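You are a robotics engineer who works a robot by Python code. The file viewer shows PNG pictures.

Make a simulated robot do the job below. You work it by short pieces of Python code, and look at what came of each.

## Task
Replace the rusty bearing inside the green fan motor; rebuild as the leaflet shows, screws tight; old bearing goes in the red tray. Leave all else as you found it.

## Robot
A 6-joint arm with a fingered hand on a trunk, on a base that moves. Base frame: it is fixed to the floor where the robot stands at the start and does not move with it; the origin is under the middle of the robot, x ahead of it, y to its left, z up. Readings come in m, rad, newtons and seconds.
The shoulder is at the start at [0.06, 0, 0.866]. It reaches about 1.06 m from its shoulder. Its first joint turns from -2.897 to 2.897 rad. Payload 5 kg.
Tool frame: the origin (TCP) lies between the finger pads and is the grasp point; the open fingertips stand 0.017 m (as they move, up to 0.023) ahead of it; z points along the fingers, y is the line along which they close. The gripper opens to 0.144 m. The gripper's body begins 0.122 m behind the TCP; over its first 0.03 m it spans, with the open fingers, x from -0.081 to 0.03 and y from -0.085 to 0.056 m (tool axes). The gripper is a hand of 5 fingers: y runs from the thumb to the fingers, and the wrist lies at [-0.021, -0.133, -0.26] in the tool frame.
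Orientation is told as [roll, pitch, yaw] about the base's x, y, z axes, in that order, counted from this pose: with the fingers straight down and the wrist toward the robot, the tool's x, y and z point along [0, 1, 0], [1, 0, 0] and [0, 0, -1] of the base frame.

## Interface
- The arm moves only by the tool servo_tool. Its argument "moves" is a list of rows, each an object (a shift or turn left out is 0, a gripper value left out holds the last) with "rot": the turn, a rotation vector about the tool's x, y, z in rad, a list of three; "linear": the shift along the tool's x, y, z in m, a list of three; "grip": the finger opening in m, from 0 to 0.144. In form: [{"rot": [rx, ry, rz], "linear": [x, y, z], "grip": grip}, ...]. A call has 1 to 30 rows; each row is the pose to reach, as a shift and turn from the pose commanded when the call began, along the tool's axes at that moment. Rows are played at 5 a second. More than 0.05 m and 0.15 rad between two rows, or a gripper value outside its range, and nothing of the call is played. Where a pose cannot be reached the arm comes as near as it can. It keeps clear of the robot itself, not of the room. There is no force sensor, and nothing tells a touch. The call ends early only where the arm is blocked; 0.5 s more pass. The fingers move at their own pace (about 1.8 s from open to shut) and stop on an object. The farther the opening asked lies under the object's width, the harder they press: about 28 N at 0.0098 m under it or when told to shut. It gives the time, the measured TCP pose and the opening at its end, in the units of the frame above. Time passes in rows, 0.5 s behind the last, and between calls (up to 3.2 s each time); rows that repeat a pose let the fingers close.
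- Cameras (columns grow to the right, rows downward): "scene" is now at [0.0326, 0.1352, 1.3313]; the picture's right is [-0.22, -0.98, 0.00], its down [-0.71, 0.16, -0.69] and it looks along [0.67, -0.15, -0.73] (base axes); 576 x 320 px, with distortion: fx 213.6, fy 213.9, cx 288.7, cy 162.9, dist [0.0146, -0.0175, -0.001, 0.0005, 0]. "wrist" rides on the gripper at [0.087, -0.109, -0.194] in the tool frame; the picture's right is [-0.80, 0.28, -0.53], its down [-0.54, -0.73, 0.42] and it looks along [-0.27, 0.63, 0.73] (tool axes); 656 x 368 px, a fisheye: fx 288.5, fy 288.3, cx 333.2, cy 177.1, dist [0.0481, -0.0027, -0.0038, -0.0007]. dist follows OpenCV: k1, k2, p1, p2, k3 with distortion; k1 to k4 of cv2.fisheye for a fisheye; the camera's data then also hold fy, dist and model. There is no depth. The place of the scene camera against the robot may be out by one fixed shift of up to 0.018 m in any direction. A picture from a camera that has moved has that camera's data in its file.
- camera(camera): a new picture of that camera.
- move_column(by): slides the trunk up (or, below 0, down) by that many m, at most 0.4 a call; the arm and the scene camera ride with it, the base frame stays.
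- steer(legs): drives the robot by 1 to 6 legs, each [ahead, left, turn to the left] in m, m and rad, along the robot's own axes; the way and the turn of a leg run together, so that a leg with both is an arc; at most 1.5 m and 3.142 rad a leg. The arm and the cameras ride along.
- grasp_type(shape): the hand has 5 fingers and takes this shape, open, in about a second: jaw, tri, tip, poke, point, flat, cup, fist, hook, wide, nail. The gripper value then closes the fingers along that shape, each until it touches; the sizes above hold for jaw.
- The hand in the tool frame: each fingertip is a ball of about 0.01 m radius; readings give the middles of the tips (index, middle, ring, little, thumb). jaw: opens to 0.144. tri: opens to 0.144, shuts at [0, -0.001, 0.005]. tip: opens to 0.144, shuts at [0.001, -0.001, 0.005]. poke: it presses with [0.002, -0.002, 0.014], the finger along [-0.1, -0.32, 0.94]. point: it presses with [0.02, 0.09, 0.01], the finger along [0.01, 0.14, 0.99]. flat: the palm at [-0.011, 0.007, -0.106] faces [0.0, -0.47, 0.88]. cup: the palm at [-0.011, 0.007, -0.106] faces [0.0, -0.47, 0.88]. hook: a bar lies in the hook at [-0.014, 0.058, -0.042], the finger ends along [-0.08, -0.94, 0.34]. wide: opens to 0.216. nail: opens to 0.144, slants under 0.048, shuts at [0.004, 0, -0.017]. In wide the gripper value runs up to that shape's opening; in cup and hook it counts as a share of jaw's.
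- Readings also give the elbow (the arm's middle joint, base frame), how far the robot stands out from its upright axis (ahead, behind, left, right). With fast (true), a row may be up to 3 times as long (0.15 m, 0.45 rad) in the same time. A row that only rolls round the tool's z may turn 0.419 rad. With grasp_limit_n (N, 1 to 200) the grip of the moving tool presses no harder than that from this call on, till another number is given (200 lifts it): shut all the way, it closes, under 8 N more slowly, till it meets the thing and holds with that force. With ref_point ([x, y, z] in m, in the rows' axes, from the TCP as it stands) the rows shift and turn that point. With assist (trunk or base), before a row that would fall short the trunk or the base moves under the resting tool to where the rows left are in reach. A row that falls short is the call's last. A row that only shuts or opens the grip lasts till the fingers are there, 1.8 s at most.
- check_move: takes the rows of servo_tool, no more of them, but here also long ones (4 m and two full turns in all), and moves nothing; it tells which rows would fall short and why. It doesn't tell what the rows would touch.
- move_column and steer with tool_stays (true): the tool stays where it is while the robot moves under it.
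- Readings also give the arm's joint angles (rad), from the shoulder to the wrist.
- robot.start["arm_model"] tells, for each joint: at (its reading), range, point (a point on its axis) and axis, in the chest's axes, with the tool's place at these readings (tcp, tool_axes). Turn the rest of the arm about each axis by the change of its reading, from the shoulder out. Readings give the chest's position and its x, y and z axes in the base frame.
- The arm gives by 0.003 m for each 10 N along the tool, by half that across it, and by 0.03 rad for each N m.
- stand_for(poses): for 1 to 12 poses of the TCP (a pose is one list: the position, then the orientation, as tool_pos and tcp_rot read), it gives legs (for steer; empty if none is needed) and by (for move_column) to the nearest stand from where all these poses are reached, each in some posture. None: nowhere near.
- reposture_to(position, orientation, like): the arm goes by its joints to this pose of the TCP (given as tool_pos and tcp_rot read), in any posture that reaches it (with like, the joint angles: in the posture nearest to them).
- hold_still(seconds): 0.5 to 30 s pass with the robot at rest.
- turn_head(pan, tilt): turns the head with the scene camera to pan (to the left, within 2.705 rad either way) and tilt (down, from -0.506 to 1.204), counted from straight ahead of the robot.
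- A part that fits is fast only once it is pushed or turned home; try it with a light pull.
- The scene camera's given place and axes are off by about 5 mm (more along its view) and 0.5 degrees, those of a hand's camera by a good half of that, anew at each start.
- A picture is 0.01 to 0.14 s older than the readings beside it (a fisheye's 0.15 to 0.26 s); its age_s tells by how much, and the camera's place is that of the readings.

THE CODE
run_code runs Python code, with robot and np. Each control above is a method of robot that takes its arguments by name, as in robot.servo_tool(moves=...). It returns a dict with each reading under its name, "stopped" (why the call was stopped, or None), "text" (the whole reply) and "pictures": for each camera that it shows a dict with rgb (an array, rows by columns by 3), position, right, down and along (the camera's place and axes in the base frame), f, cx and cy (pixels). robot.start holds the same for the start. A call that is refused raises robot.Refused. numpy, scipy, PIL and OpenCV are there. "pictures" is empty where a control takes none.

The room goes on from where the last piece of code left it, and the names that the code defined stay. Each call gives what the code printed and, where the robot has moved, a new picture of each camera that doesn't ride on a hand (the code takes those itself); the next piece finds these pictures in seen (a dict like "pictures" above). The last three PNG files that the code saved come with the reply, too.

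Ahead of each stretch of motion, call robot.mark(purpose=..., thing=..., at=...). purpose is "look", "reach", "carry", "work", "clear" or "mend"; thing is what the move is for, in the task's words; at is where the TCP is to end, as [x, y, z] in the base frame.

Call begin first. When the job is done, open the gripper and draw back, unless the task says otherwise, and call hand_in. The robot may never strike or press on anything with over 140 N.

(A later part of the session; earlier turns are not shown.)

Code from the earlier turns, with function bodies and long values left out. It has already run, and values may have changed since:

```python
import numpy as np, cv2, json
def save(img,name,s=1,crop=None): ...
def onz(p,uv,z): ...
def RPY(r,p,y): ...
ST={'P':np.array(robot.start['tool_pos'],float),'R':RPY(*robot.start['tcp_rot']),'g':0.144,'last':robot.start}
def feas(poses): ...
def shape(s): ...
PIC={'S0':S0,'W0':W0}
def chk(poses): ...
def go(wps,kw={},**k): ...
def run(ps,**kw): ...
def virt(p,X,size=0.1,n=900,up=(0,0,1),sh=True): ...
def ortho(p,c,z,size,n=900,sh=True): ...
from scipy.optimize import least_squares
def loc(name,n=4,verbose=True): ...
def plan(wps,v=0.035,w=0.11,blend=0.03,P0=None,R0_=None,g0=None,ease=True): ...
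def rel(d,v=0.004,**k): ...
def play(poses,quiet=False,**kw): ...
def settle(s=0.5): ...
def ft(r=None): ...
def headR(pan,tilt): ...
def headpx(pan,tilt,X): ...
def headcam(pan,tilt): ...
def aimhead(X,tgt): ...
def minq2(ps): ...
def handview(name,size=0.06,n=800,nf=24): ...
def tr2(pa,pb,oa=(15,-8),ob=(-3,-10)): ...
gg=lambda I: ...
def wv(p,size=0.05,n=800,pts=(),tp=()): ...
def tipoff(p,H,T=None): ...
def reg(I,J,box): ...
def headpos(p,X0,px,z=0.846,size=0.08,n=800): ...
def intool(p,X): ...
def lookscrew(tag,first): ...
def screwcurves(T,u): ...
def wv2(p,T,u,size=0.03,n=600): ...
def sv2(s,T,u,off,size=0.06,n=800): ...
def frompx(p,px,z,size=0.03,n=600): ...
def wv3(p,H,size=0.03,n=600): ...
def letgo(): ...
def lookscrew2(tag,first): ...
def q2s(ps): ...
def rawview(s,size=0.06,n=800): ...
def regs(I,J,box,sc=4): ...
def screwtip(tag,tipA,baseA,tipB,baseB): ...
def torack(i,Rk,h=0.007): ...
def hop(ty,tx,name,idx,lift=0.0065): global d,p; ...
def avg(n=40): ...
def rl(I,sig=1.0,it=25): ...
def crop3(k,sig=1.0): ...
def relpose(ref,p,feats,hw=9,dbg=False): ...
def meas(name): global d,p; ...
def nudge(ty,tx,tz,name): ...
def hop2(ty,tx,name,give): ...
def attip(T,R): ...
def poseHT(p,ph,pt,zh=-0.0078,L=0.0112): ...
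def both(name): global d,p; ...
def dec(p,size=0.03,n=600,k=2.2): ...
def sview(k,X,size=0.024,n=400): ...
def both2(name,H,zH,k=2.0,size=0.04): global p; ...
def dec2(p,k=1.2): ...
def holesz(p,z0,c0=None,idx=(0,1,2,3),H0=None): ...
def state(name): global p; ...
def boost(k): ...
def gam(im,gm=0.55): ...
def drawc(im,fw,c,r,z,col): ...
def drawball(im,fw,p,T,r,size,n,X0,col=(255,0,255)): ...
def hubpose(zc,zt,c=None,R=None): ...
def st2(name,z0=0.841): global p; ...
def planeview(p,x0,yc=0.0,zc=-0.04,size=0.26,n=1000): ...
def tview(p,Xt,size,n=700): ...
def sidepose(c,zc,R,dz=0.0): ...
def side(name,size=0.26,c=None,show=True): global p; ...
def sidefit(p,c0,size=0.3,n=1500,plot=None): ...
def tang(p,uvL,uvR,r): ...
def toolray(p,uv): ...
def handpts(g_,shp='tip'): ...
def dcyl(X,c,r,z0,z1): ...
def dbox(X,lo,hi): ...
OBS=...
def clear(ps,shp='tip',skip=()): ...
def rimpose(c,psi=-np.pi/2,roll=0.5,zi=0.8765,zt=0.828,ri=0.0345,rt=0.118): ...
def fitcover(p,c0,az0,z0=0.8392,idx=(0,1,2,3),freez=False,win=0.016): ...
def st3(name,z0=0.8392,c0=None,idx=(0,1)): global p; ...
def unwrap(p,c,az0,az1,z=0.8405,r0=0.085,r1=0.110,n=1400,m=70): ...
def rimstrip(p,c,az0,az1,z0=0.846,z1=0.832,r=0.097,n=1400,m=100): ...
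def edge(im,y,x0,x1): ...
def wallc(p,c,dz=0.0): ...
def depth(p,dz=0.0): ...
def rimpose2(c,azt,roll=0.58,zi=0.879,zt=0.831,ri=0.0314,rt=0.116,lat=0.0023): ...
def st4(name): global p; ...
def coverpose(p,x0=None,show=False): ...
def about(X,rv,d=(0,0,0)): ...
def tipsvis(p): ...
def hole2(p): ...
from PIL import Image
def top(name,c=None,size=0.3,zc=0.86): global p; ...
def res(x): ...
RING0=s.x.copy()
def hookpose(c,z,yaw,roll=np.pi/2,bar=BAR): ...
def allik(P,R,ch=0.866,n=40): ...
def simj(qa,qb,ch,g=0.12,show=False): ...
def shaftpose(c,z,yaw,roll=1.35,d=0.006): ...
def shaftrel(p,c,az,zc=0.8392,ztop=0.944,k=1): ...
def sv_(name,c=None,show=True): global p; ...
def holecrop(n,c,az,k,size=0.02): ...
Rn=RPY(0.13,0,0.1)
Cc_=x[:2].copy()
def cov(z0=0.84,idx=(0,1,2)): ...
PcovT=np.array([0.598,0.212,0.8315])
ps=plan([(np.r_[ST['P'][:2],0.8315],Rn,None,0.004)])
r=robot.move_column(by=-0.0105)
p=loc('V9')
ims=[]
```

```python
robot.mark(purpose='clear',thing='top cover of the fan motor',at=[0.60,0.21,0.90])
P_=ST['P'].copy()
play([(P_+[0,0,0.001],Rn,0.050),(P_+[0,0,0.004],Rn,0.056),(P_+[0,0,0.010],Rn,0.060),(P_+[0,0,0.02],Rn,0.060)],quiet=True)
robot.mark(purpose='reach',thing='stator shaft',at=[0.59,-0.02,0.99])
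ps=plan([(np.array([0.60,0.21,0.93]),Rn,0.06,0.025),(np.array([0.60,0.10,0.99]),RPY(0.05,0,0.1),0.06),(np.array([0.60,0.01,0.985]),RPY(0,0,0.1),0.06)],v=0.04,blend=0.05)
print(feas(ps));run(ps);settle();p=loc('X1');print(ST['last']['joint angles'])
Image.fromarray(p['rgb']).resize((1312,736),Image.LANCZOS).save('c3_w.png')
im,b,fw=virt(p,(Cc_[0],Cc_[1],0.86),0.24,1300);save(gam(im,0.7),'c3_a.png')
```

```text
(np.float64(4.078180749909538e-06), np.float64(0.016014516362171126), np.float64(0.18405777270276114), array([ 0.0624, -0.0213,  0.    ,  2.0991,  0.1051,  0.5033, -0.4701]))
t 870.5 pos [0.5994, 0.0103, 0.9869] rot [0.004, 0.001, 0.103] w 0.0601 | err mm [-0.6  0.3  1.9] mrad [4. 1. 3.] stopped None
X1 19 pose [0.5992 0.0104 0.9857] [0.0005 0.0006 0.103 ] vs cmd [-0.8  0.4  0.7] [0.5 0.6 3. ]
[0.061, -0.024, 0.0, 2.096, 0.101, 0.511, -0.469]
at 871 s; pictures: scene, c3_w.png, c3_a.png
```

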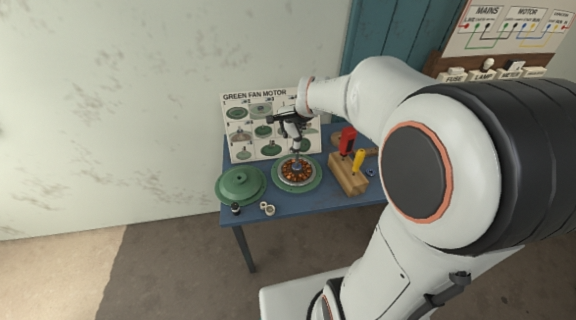

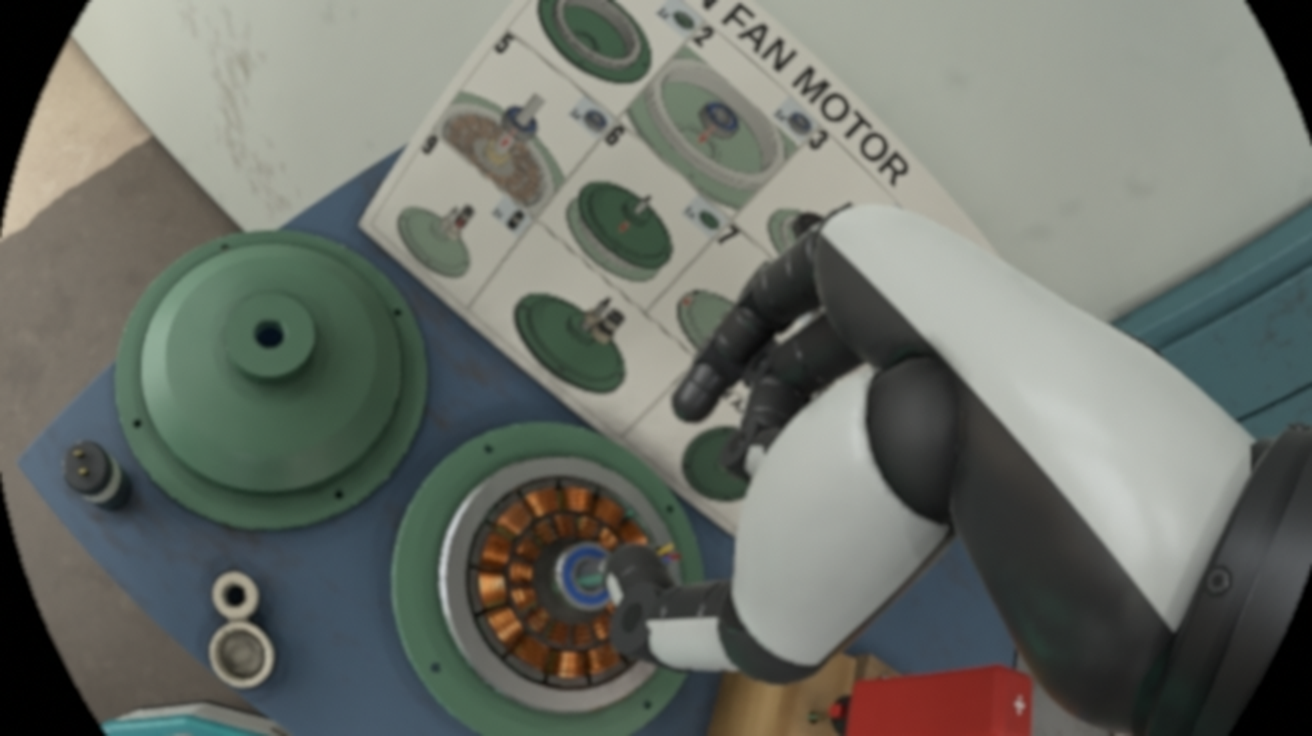

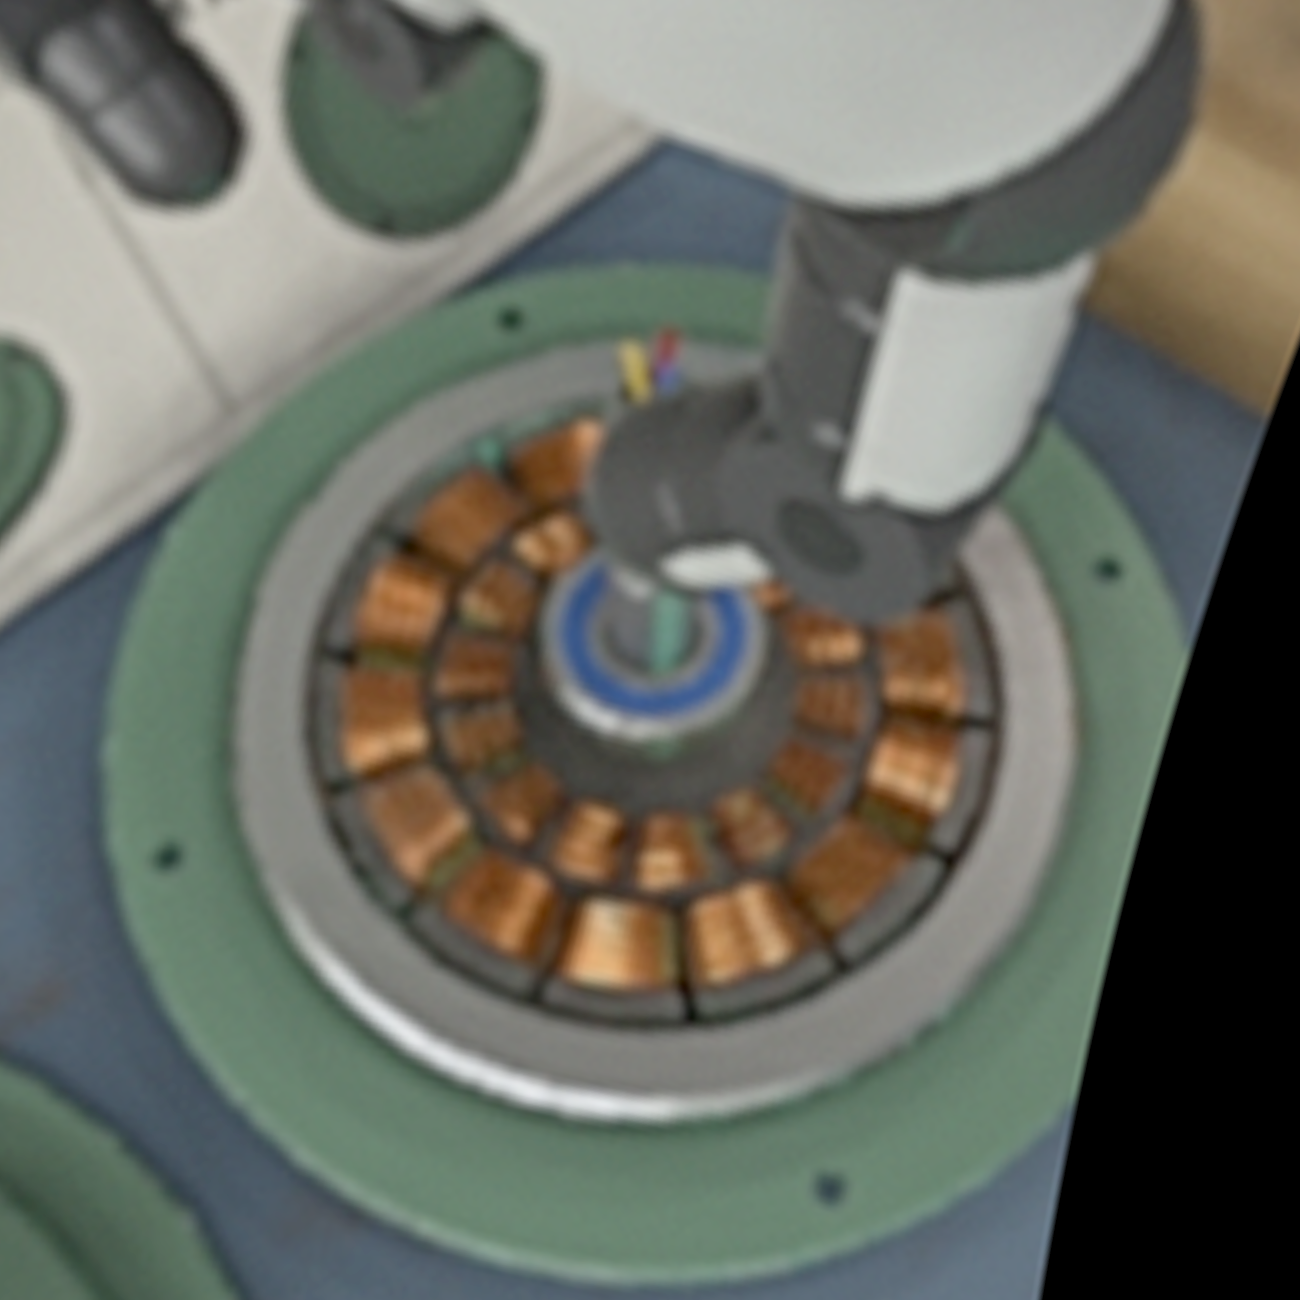

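```python
p=PIC['X1'];x,f=fitcover(p,Cc_,np.radians(63),z0=0.835,freez=True,win=0.02);print('housing',x,np.degrees(x[2]),f)
x,f=fitcover(p,Cc_,np.radians(63),z0=0.8352,win=0.02);print('housing',x,np.degrees(x[2]),f);Ch=x[:2].copy();AZH=x[2]
xc,f=fitcover(p,np.array([0.597,0.213]),np.radians(66),z0=0.8035,freez=True,win=0.024);print('cover',xc,np.degrees(xc[2]),f)
im,b,fw=virt(p,(Cc_[0],Cc_[1],0.86),0.24,1300)
def circfit(p,b,pts,c):
    def res(x): return [np.linalg.norm(onz(p,b(*u),x[1])[0][:2]-c)-x[0] for u in pts]
    s=least_squares(res,[0.03,0.85],x_scale=1e-3);return np.round(s.x,4),np.round(s.fun*1000,1)
print('bearing outer',circfit(p,b,[(543,630),(768,630),(655,728),(575,700),(735,700),(565,575)],Ch))
print('blue outer',circfit(p,b,[(560,630),(750,630),(655,717),(590,692),(720,692),(585,572)],Ch))
print('rotor inner',circfit(p,b,[(305,720),(1002,720),(650,1027),(400,930),(900,935),(400,510),(560,405)],Ch))
print('rotor outer',circfit(p,b,[(235,740),(1078,740),(650,1098),(350,470),(560,348)],Ch))
print('coil outer',circfit(p,b,[(345,720),(958,720),(650,985),(430,880),(870,905),(440,500)],Ch))
print('coil inner',circfit(p,b,[(515,690),(797,690),(655,815),(555,780),(755,780)],Ch))
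```

```text
housing [ 0.5902 -0.021   1.1033  0.8351] 63.214283436336885 [-0.  -0.   0.   0.  -0.  -0.1  0.1  0.1  0. ]
housing [ 0.5902 -0.0209  1.1033  0.8352] 63.21425871077038 [-0.  -0.1 -0.   0.1 -0.  -0.1  0.1  0.1 -0. ]
cover [0.5987 0.2139 1.1634 0.8039] 66.65797352728809 [-0.1  0.4 -0.2 -0.2  0.  -0.1  0.3 -0.1  0. ]
bearing outer (array([0.0199, 0.8707]), array([ 0.1,  0.5, -0.4,  0. ,  0.2, -0.4]))
blue outer (array([0.017 , 0.8704]), array([-0.1,  0.2,  0.2, -0.2, -0. ,  0. ]))
rotor inner (array([0.0661, 0.8443]), array([ 0.6,  0.5, -0.4,  0.3, -0.1, -1.8,  0.9]))
rotor outer (array([0.0793, 0.8457]), array([ 0.5,  1.4, -0.8, -1.6,  0.4]))
coil outer (array([0.0583, 0.8474]), array([ 0.5, -0.4,  0.7, -1.6,  0.6,  0.1]))
coil inner (array([0.0269, 0.8467]), array([-0.5,  0.3, -0.3,  0.1,  0.3]))
at 871 s; pictures: none, as the robot has not moved
```

```python
Cc_=Ch.copy();Rst=RPY(0,0,0.0)
Pst=np.r_[Ch,0.8905]-Rst@np.array([0,0.0022,0])
robot.mark(purpose='reach',thing='stator shaft',at=list(Pst))
r=shape('tri');ST['last']=r;ST['g']=0.144
ps=plan([(Pst+[0,0,0.075],Rst,0.07,0.02),(Pst+[0,0,0.03],Rst,0.04,0.015),(Pst,Rst,0.028,0.015)]);print(feas(ps));run(ps)
a=top('X2',size=0.14,zc=0.885);print(np.round(p['tips'][[0,1,4]]*1000,1).tolist(),np.round(intool(p,np.r_[Ch,0.886])*1000,1))
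im,b,fw=virt(p,(Ch[0],Ch[1],0.885),0.14,1000);drawc(a,fw,Ch,0.0199,0.8705,(255,255,0));drawc(a,fw,Ch,0.0085,0.901,(255,0,255));drawc(a,fw,Ch,0.0065,0.944,(255,0,255));save(a,'c3_a.png')
```

```text
t 871.9 pos [0.5996, 0.0103, 0.9869] rot [0.002, 0.001, 0.103] w 0.1342 | err mm [-0.4  0.3  1.9] mrad [2. 1. 3.] stopped None
[[0.0103, 0.0808, 0.0053], [-0.0131, 0.0808, 0.0049], [-0.0348, -0.0099, -0.0792], [-0.0522, -0.0114, -0.0879], [0.0005, -0.0807, 0.0036]]
(np.float64(5.855709902705974e-06), np.float64(0.02406436342910915), np.float64(0.06877379389049554), array([ 0.1081,  0.0917,  0.    ,  2.2372,  0.3151,  0.2097, -0.5013]))
t 874.8 pos [0.5866, -0.0211, 0.8911] rot [0.003, 0.005, 0.002] w 0.0294 | err mm [-1.4 -0.2  0.6] mrad [3. 5. 2.] stopped None
X2 give [-0.6 -1.   0.4] rot [3.8 4.7 1.6] tips [[611.0, -10.3, 884.8], [562.9, -21.9, 886.0]] w 0.0285 tool [[11.6, 23.7, 6.0], [0.1, -24.5, 5.0]]
[[11.6, 23.7, 6.0], [-12.3, 24.2, 6.2], [0.1, -24.5, 5.0]] [1.  2.8 4.9]
at 875 s; pictures: scene, c3_a.png
```

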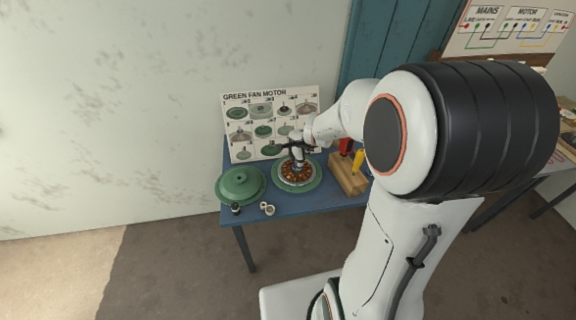

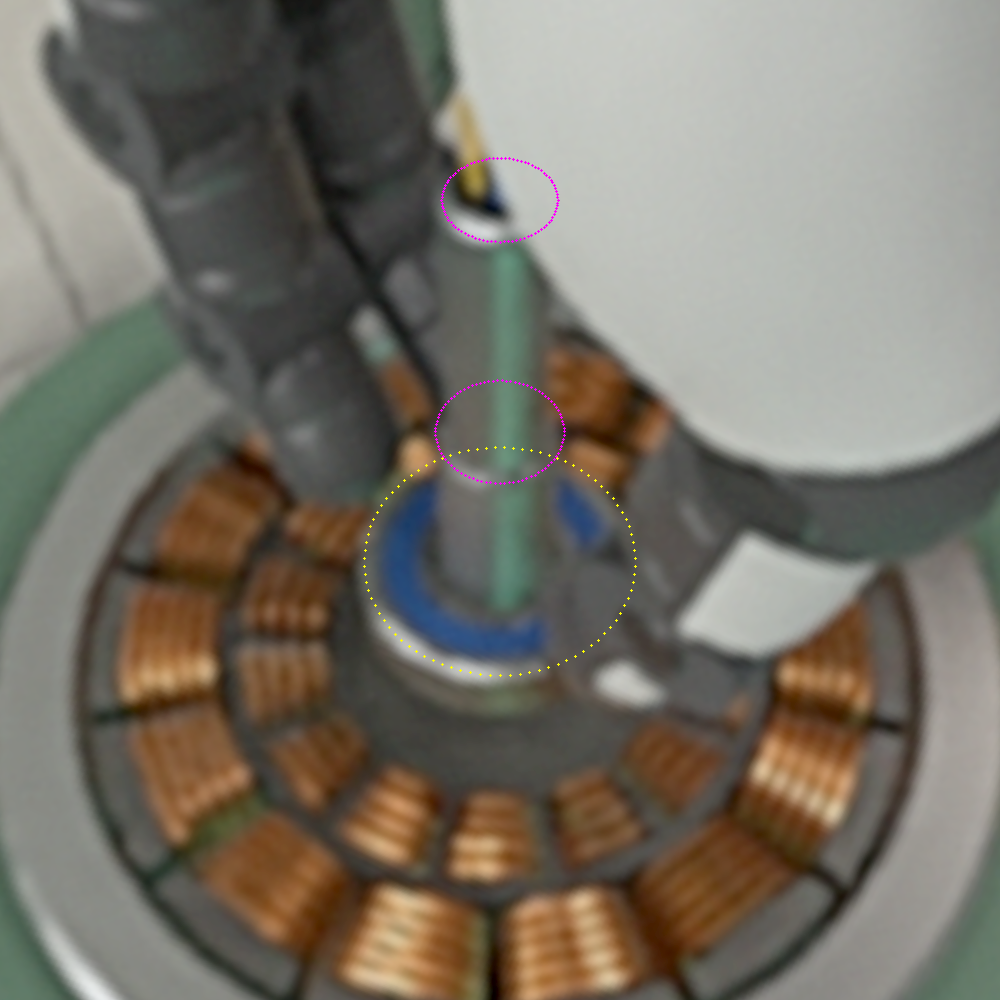

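```python
Pst=Pst+np.array([0.0006,0.0014,0])
play([(Pst,Rst,0.022),(Pst,Rst,0.0)],grasp_limit_n=14)
def t3(name,size=0.14,c=None,zc=0.885):
    a=top(name,c=c,size=size,zc=zc);print('    t',ST['last']['t'],np.round(p['tips'][[0,1,4]]*1000,1).tolist());return a
a=t3('X3');save(a,'c3_a.png')
```

```text
t 876.9 pos [0.5876, -0.0205, 0.8908] rot [0.003, 0.005, 0.002] w 0.0086 | err mm [-1.  -1.   0.3] mrad [3. 5. 2.] stopped None
X3 give [-1.  -0.7 -0.2] rot [3.5 4.1 2.4] tips [[598.4, -8.2, 885.1], [574.4, -20.2, 886.7]] w 0.0083 tool [[12.0, 10.9, 5.2], [0.1, -13.2, 3.6]]
    t 877.4 [[12.0, 10.9, 5.2], [-13.2, 13.9, 6.5], [0.1, -13.2, 3.6]]
at 877 s; pictures: scene, c3_a.png
```

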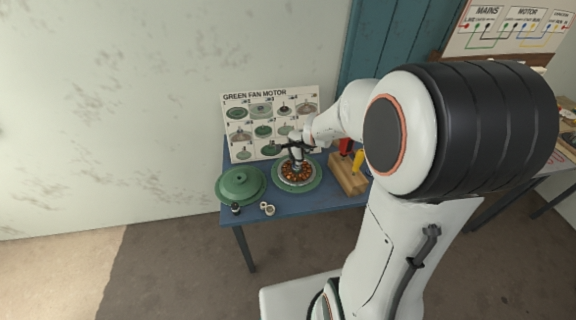

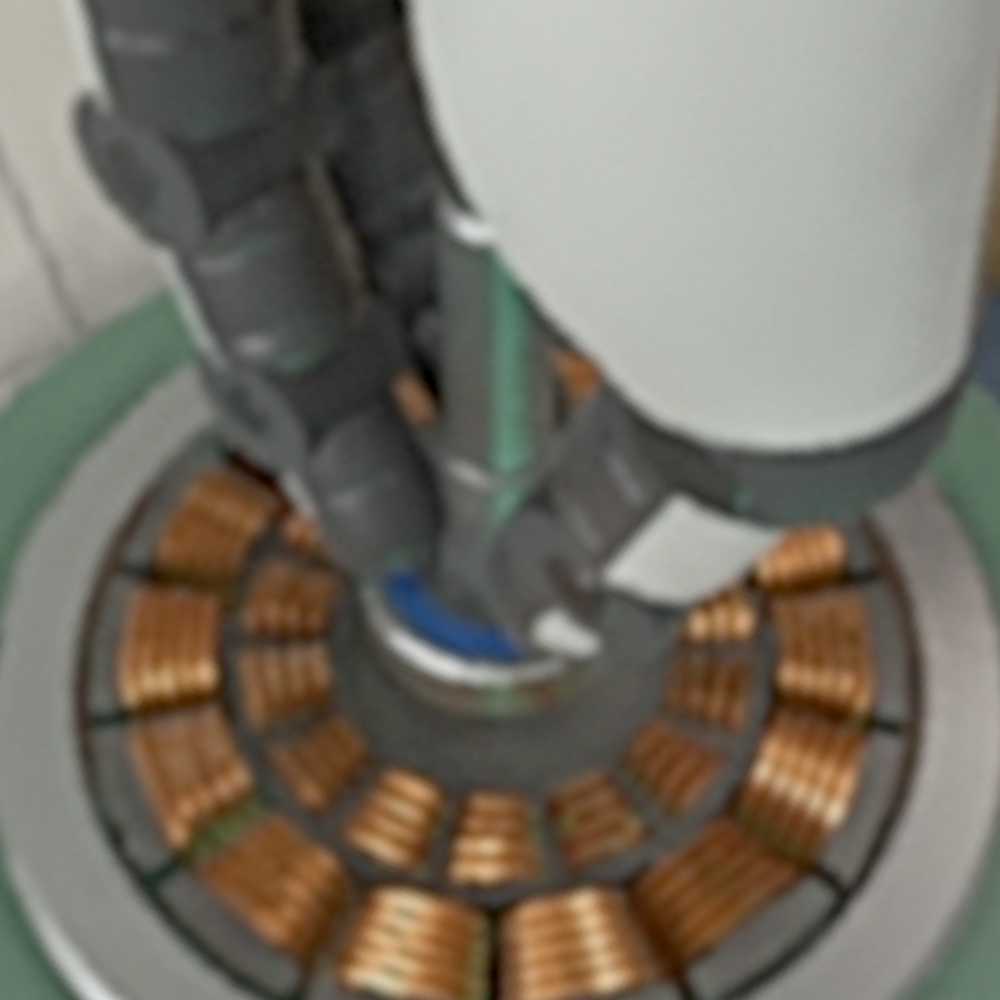

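```python
robot.mark(purpose='work',thing='stator with its shaft',at=list(Pst+[0,0,0.05]))
rel([0,0,0.005],v=0.003)
a=t3('X4');save(np.hstack([gam(virt(PIC['X3'],(Ch[0],Ch[1],0.885),0.14,1000)[0],0.7),a]),'c3_a.png')
```

```text
t 878.3 pos [0.5869, -0.0181, 0.8927] rot [0.005, 0.007, 0.002] w 0.0066 | err mm [-1.7  1.4 -2.8] mrad [5. 7. 2.] stopped None
X4 give [-0.5 -0.3 -2.9] rot [4.3 6.7 1.2] tips [[598.2, -6.8, 887.5], [575.7, -19.1, 890.5]] w 0.0061 tool [[13.0, 10.2, 5.1], [0.7, -12.4, 2.2]]
    t 878.8 [[13.0, 10.2, 5.1], [-13.2, 13.9, 6.5], [0.7, -12.4, 2.2]]
at 879 s; pictures: scene, c3_a.png
```

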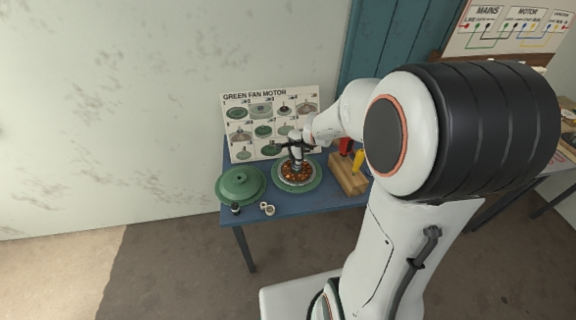

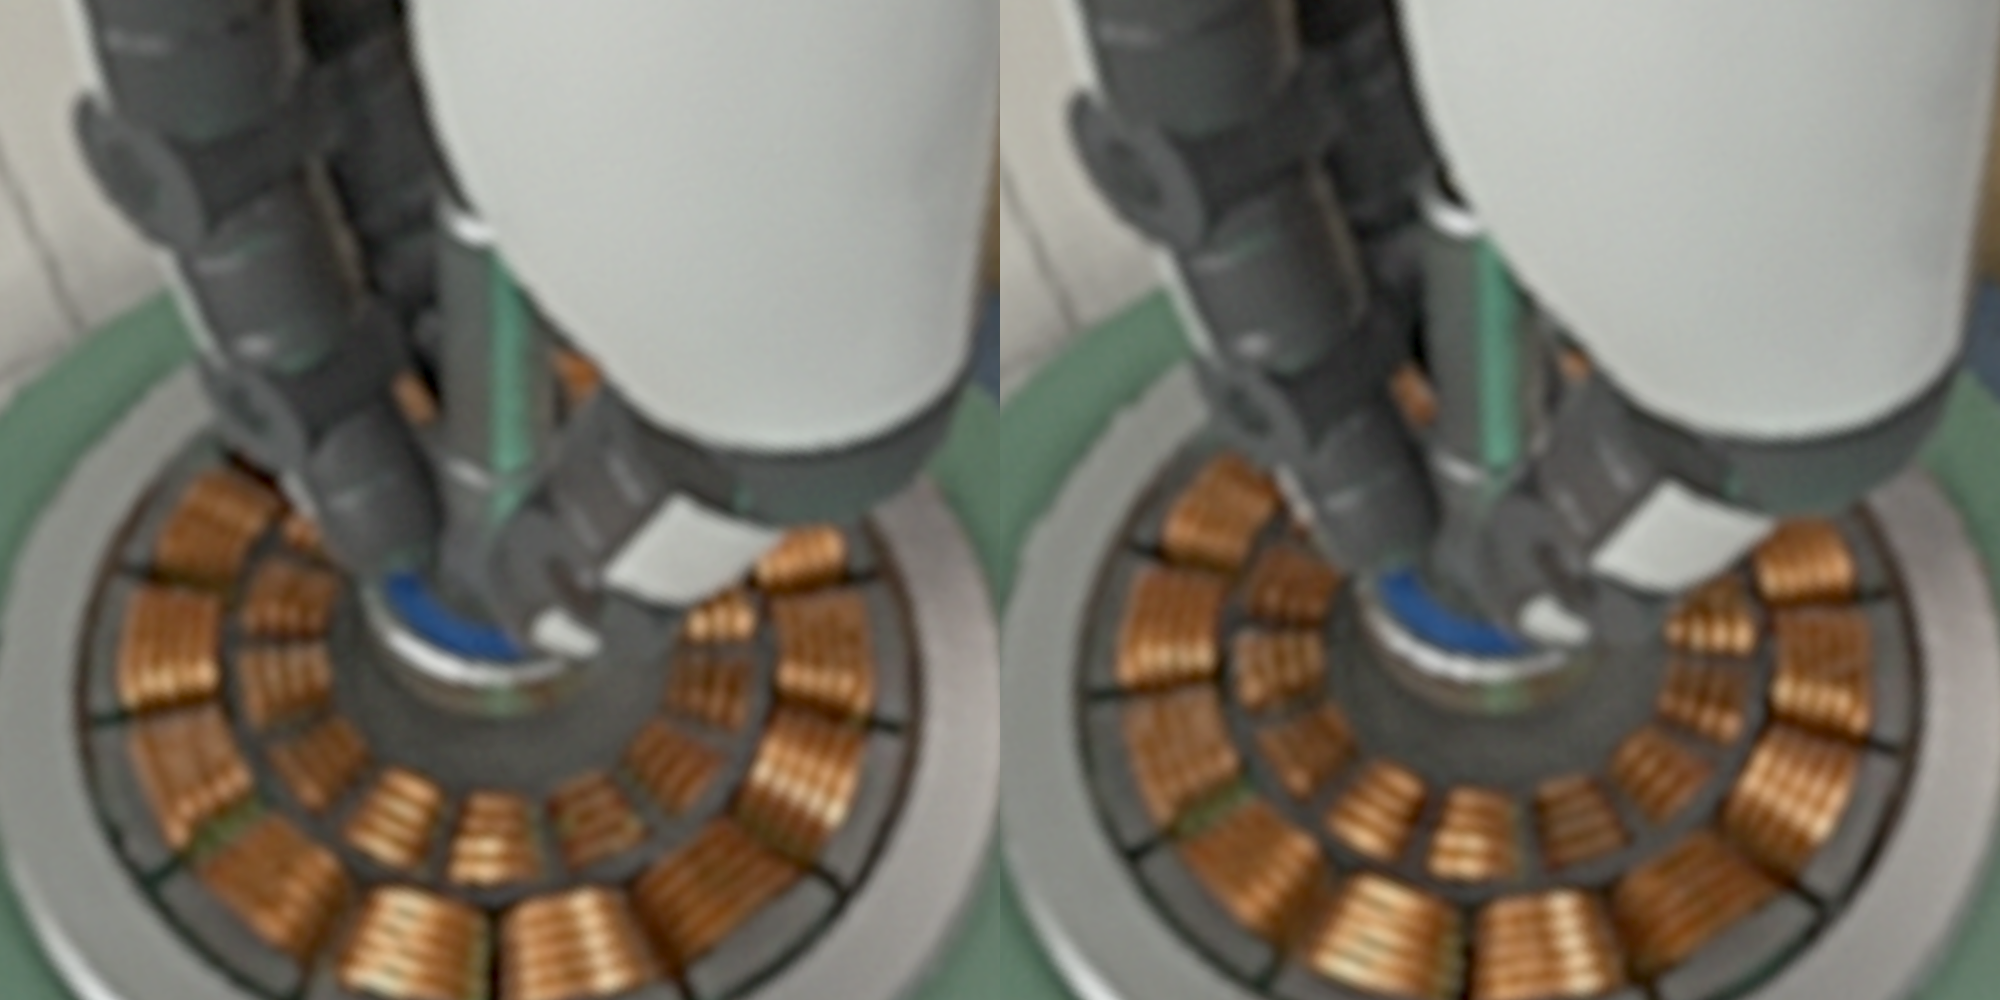

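```python
rel([0,0,0.008],v=0.004)
a=t3('X5');save(np.hstack([gam(virt(PIC['X4'],(Ch[0],Ch[1],0.885),0.14,1000)[0],0.7),a]),'c3_a.png')
```

```text
t 880.0 pos [0.5884, -0.0183, 0.903] rot [0.003, 0.007, 0.002] w 0.0061 | err mm [-0.2  1.2 -0.5] mrad [3. 7. 2.] stopped None
X5 give [-0.2  0.5 -1. ] rot [3.6 6.  1.9] tips [[598.6, -6.0, 897.3], [575.9, -18.1, 899.1]] w 0.0061 tool [[13.0, 10.2, 5.1], [0.9, -12.5, 3.4]]
    t 880.5 [[13.0, 10.2, 5.1], [-13.2, 13.9, 6.5], [0.9, -12.5, 3.4]]
at 880 s; pictures: scene, c3_a.png
```

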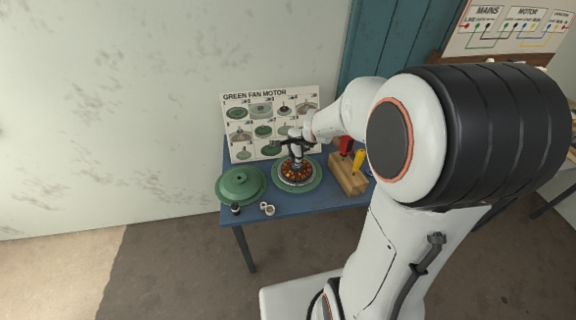

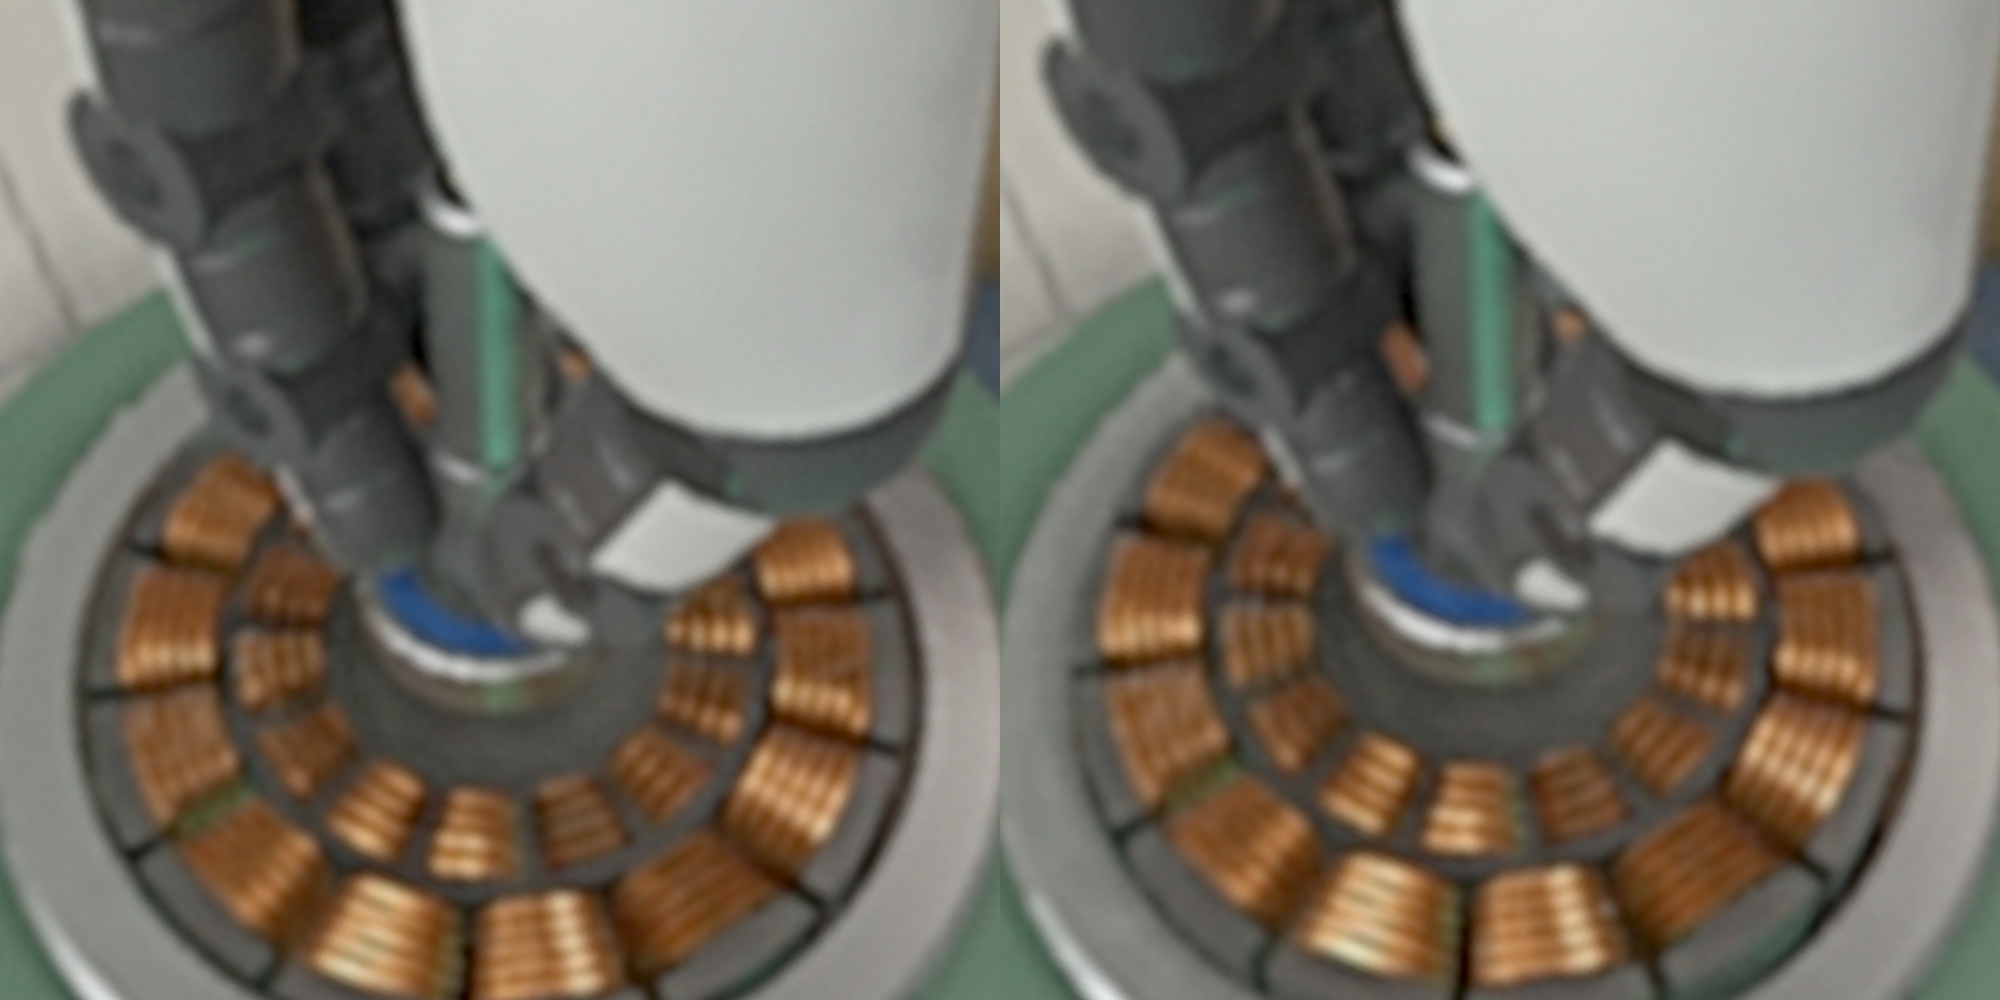

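```python
robot.mark(purpose='carry',thing='stator with its shaft',at=[RING0[0],RING0[1],0.895])
go([(ST['P']+np.array([0,0,0.035]),Rst,None,0.01),(ST['P']+np.array([0,0,0.12]),Rst,None,0.02)])
settle();p=loc('X6');print(np.round(p['tips'][[0,1,4]]*1000,1).tolist(),ST['last']['gripper_width'])
Image.fromarray(p['rgb']).resize((1312,736),Image.LANCZOS).save('c3_w.png')
r=robot.camera(camera='scene');save(r['pictures']['scene']['rgb'],'c3_s.png',10,(240,110,360,210))
save(np.hstack([gam(virt(PIC[n],PIC[n]['pose'][0]+PIC[n]['pose'][1]@np.array([0,0.003,0.02]),0.17,900)[0],0.65) for n in ('X5','X6')]),'c3_b.png')
```

```text
t 882.7 pos [0.5892, -0.0197, 1.0247] rot [0.003, 0.007, 0.002] w 0.0058 | err mm [ 0.6 -0.2  1.2] mrad [3. 7. 2.] stopped None
X6 25 pose [ 0.5893 -0.0198  1.0228] [0.0045 0.004  0.0028] vs cmd [ 0.7 -0.2 -0.7] [4.5 4.  2.8]
[[13.0, 10.2, 5.1], [-13.2, 13.9, 6.5], [0.1, -13.2, 3.9]] 0.0058
at 883 s; pictures: scene, c3_w.png, c3_s.png, c3_b.png
```

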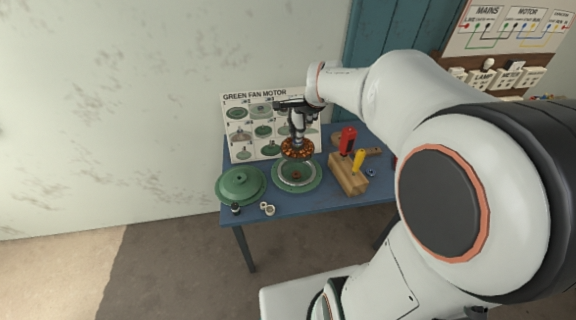

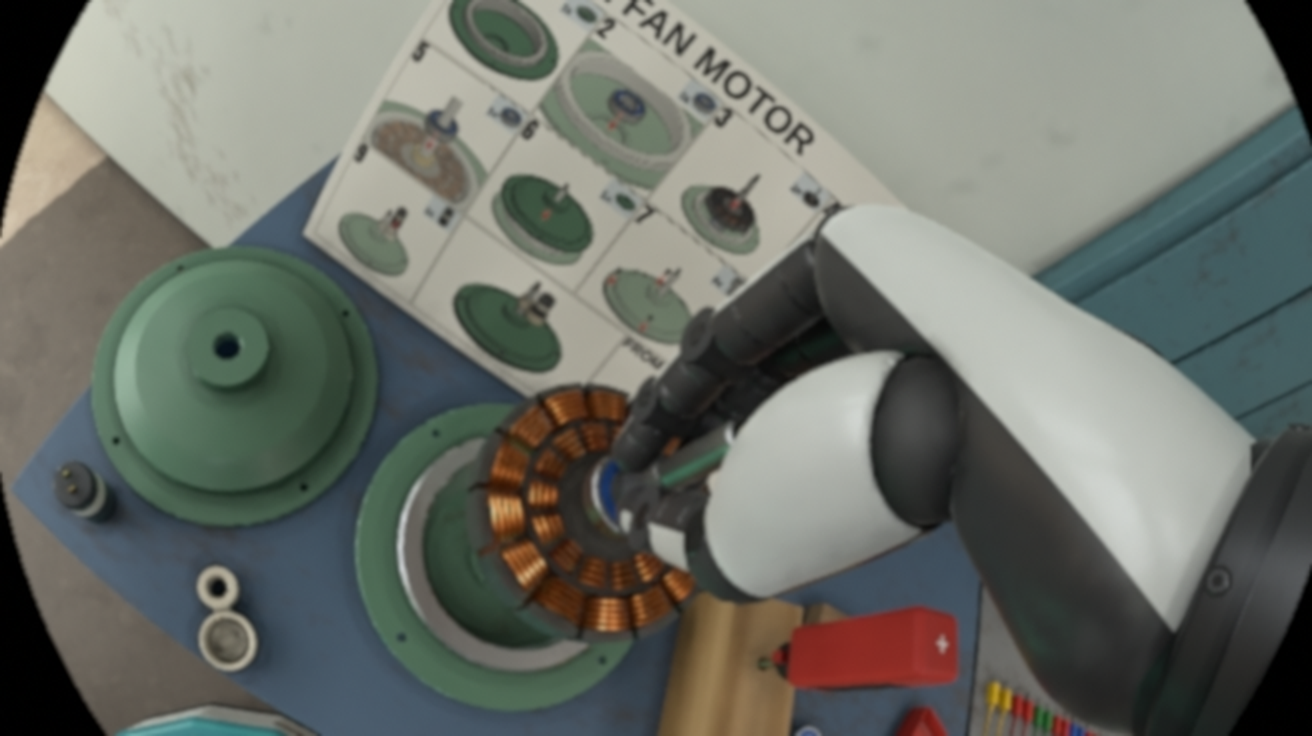

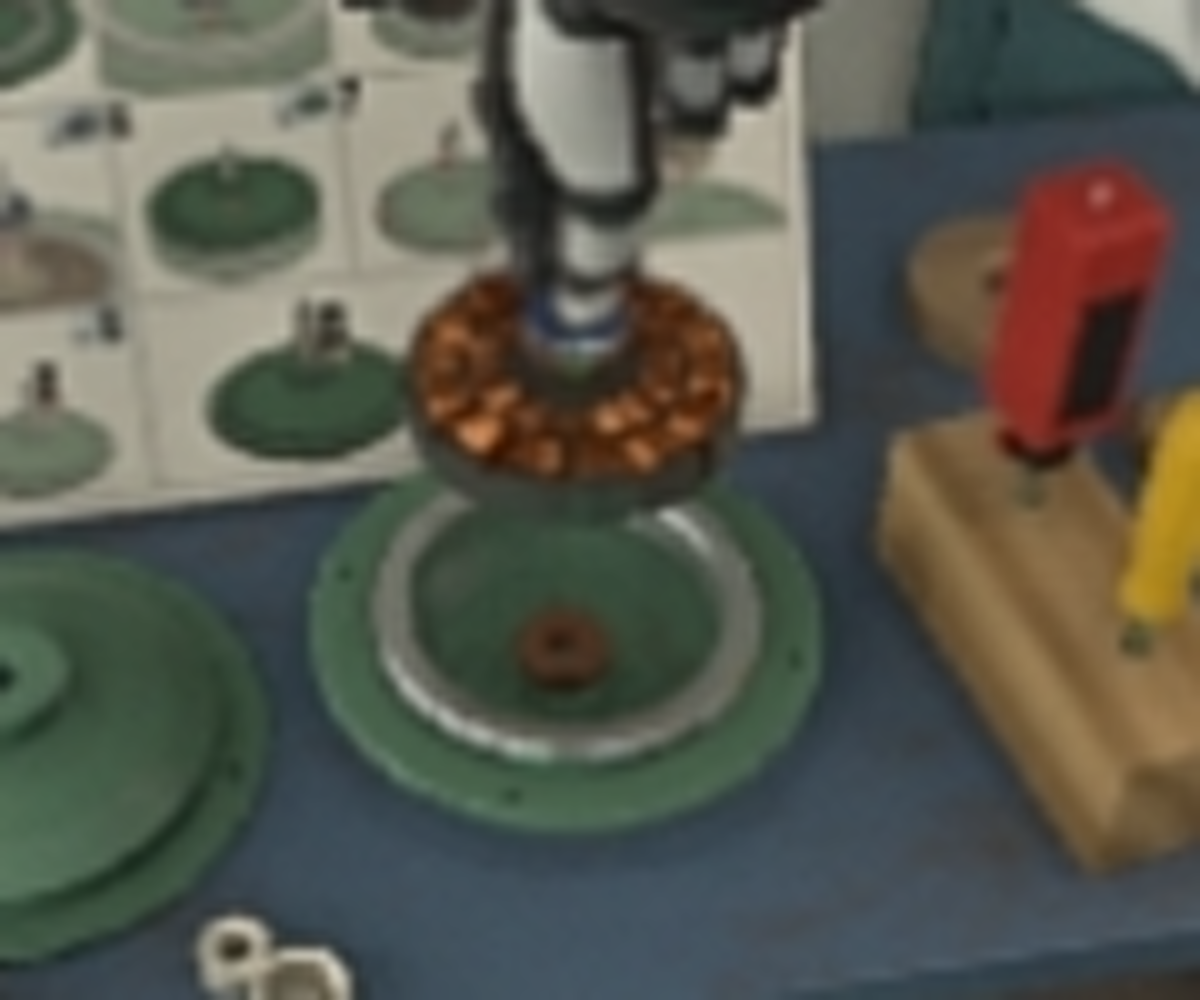

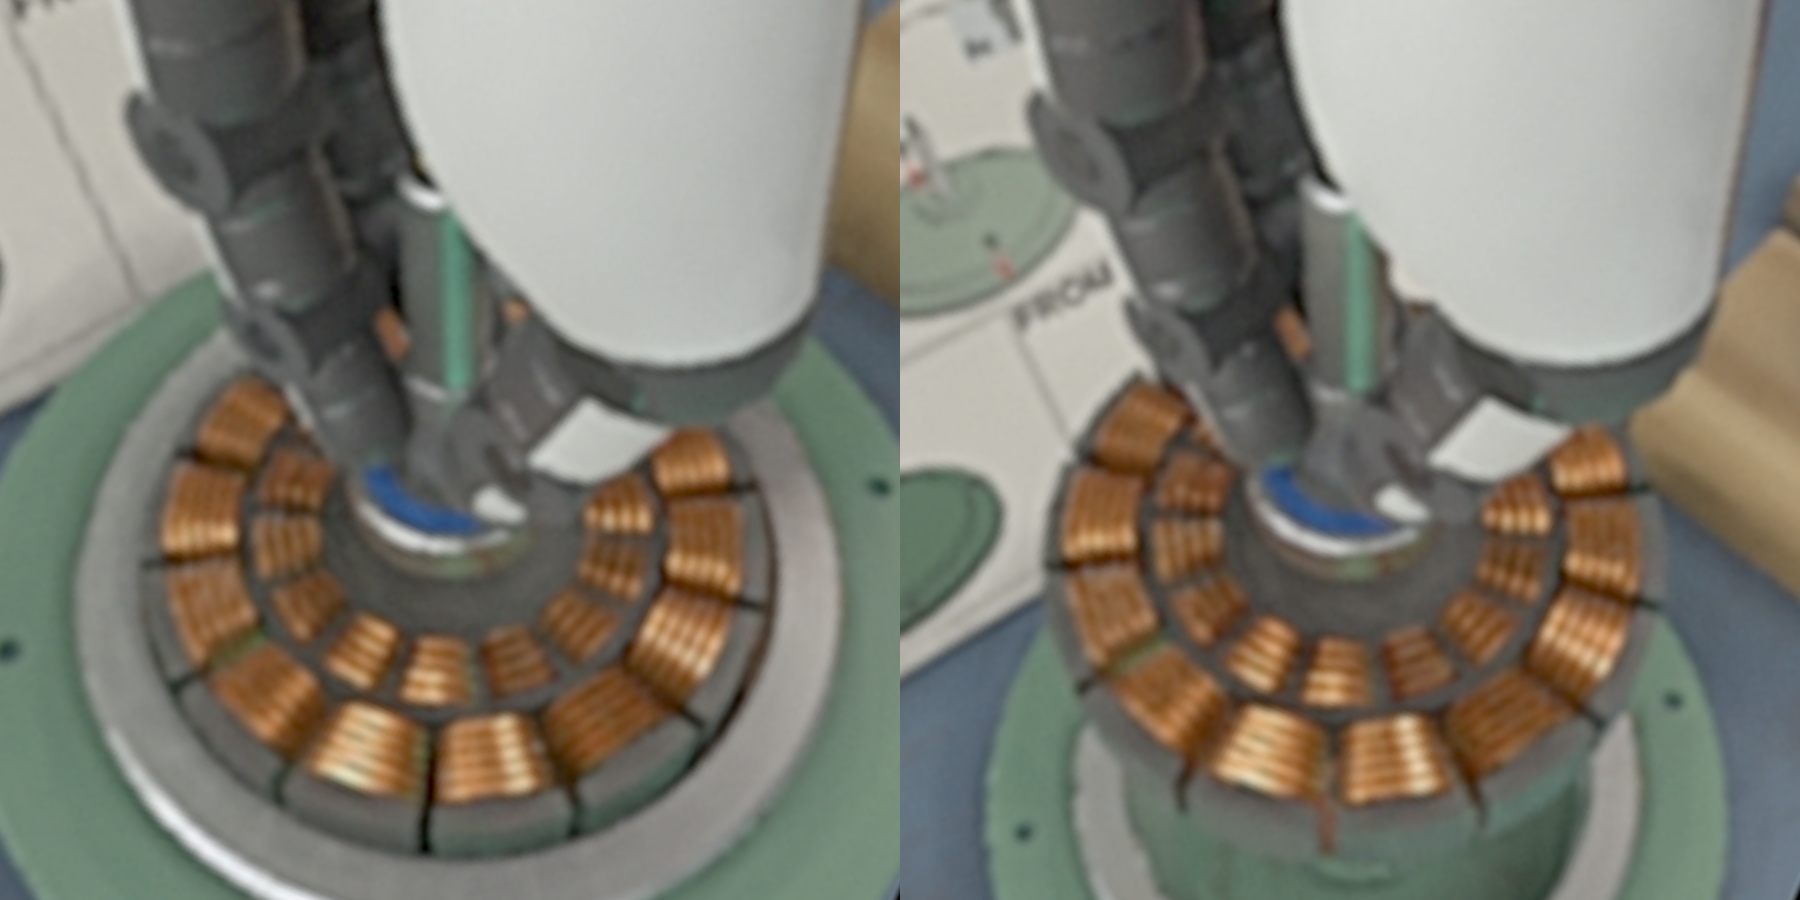

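```python
OFFS=np.array([-0.0013,0.0033,0.0])
Pr_=np.r_[RING0[:2],0.93]-Rst@OFFS
ps=plan([(np.array([0.65,-0.07,1.085]),Rst,None,0.03),(np.array([0.715,-0.17,1.09]),Rst,None,0.033),(np.r_[Pr_[:2],1.07],Rst,None,0.033),(Pr_,Rst,None,0.025)],blend=0.05)
print(feas(ps));clear(ps,'tri',skip=('shaft',))
def stclear(ps):
    m={}
    for P,R,_ in ps:
        a=np.linspace(0,2*np.pi,24);X=np.vstack([P+np.c_[0.066*np.cos(a),0.066*np.sin(a),np.full(24,dz)] for dz in (-0.07,-0.045)])
        for k in ('red','leaf','block','yel'): m[k]=min(m.get(k,1),OBS[k](X).min())
    print({k:round(v,3) for k,v in m.items()})
stclear(ps)
run(ps);settle();p=loc('X7');print(np.round(p['tips'][[0,1,4]]*1000,1).tolist(),ST['last']['gripper_width'])
Image.fromarray(p['rgb']).resize((1312,736),Image.LANCZOS).save('c3_w.png')
save(np.hstack([gam(virt(PIC[n],PIC[n]['pose'][0]+PIC[n]['pose'][1]@np.array([0,0.003,0.02]),0.17,900)[0],0.65) for n in ('X6','X7')]),'c3_b.png')
```

```text
(np.float64(4.74238859606056e-06), np.float64(0.06852614039888087), np.float64(0.09609502076483678), array([ 0.5023,  0.6818,  0.    ,  1.2676,  0.2853,  0.776 , -1.0093]))
leaf 35 mm@0 [-21, -133, -260]
{'red': np.float64(0.047), 'leaf': np.float64(0.017), 'block': np.float64(0.077), 'yel': np.float64(0.137)}
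t 887.8 pos [0.7634, -0.2933, 0.9297] rot [0.002, -0.001, 0.002] w 0.0056 | err mm [-0.5 -1.8 -0.3] mrad [ 2. -1.  2.] stopped None
X7 33 pose [ 0.7643 -0.2927  0.9299] [ 0.0027 -0.0012  0.0007] vs cmd [ 0.4 -1.2 -0.1] [ 2.7 -1.2  0.7]
[[13.0, 10.2, 5.1], [-13.2, 13.9, 6.5], [0.1, -13.2, 3.9]] 0.0056
at 888 s; pictures: scene, c3_w.png, c3_b.png
```

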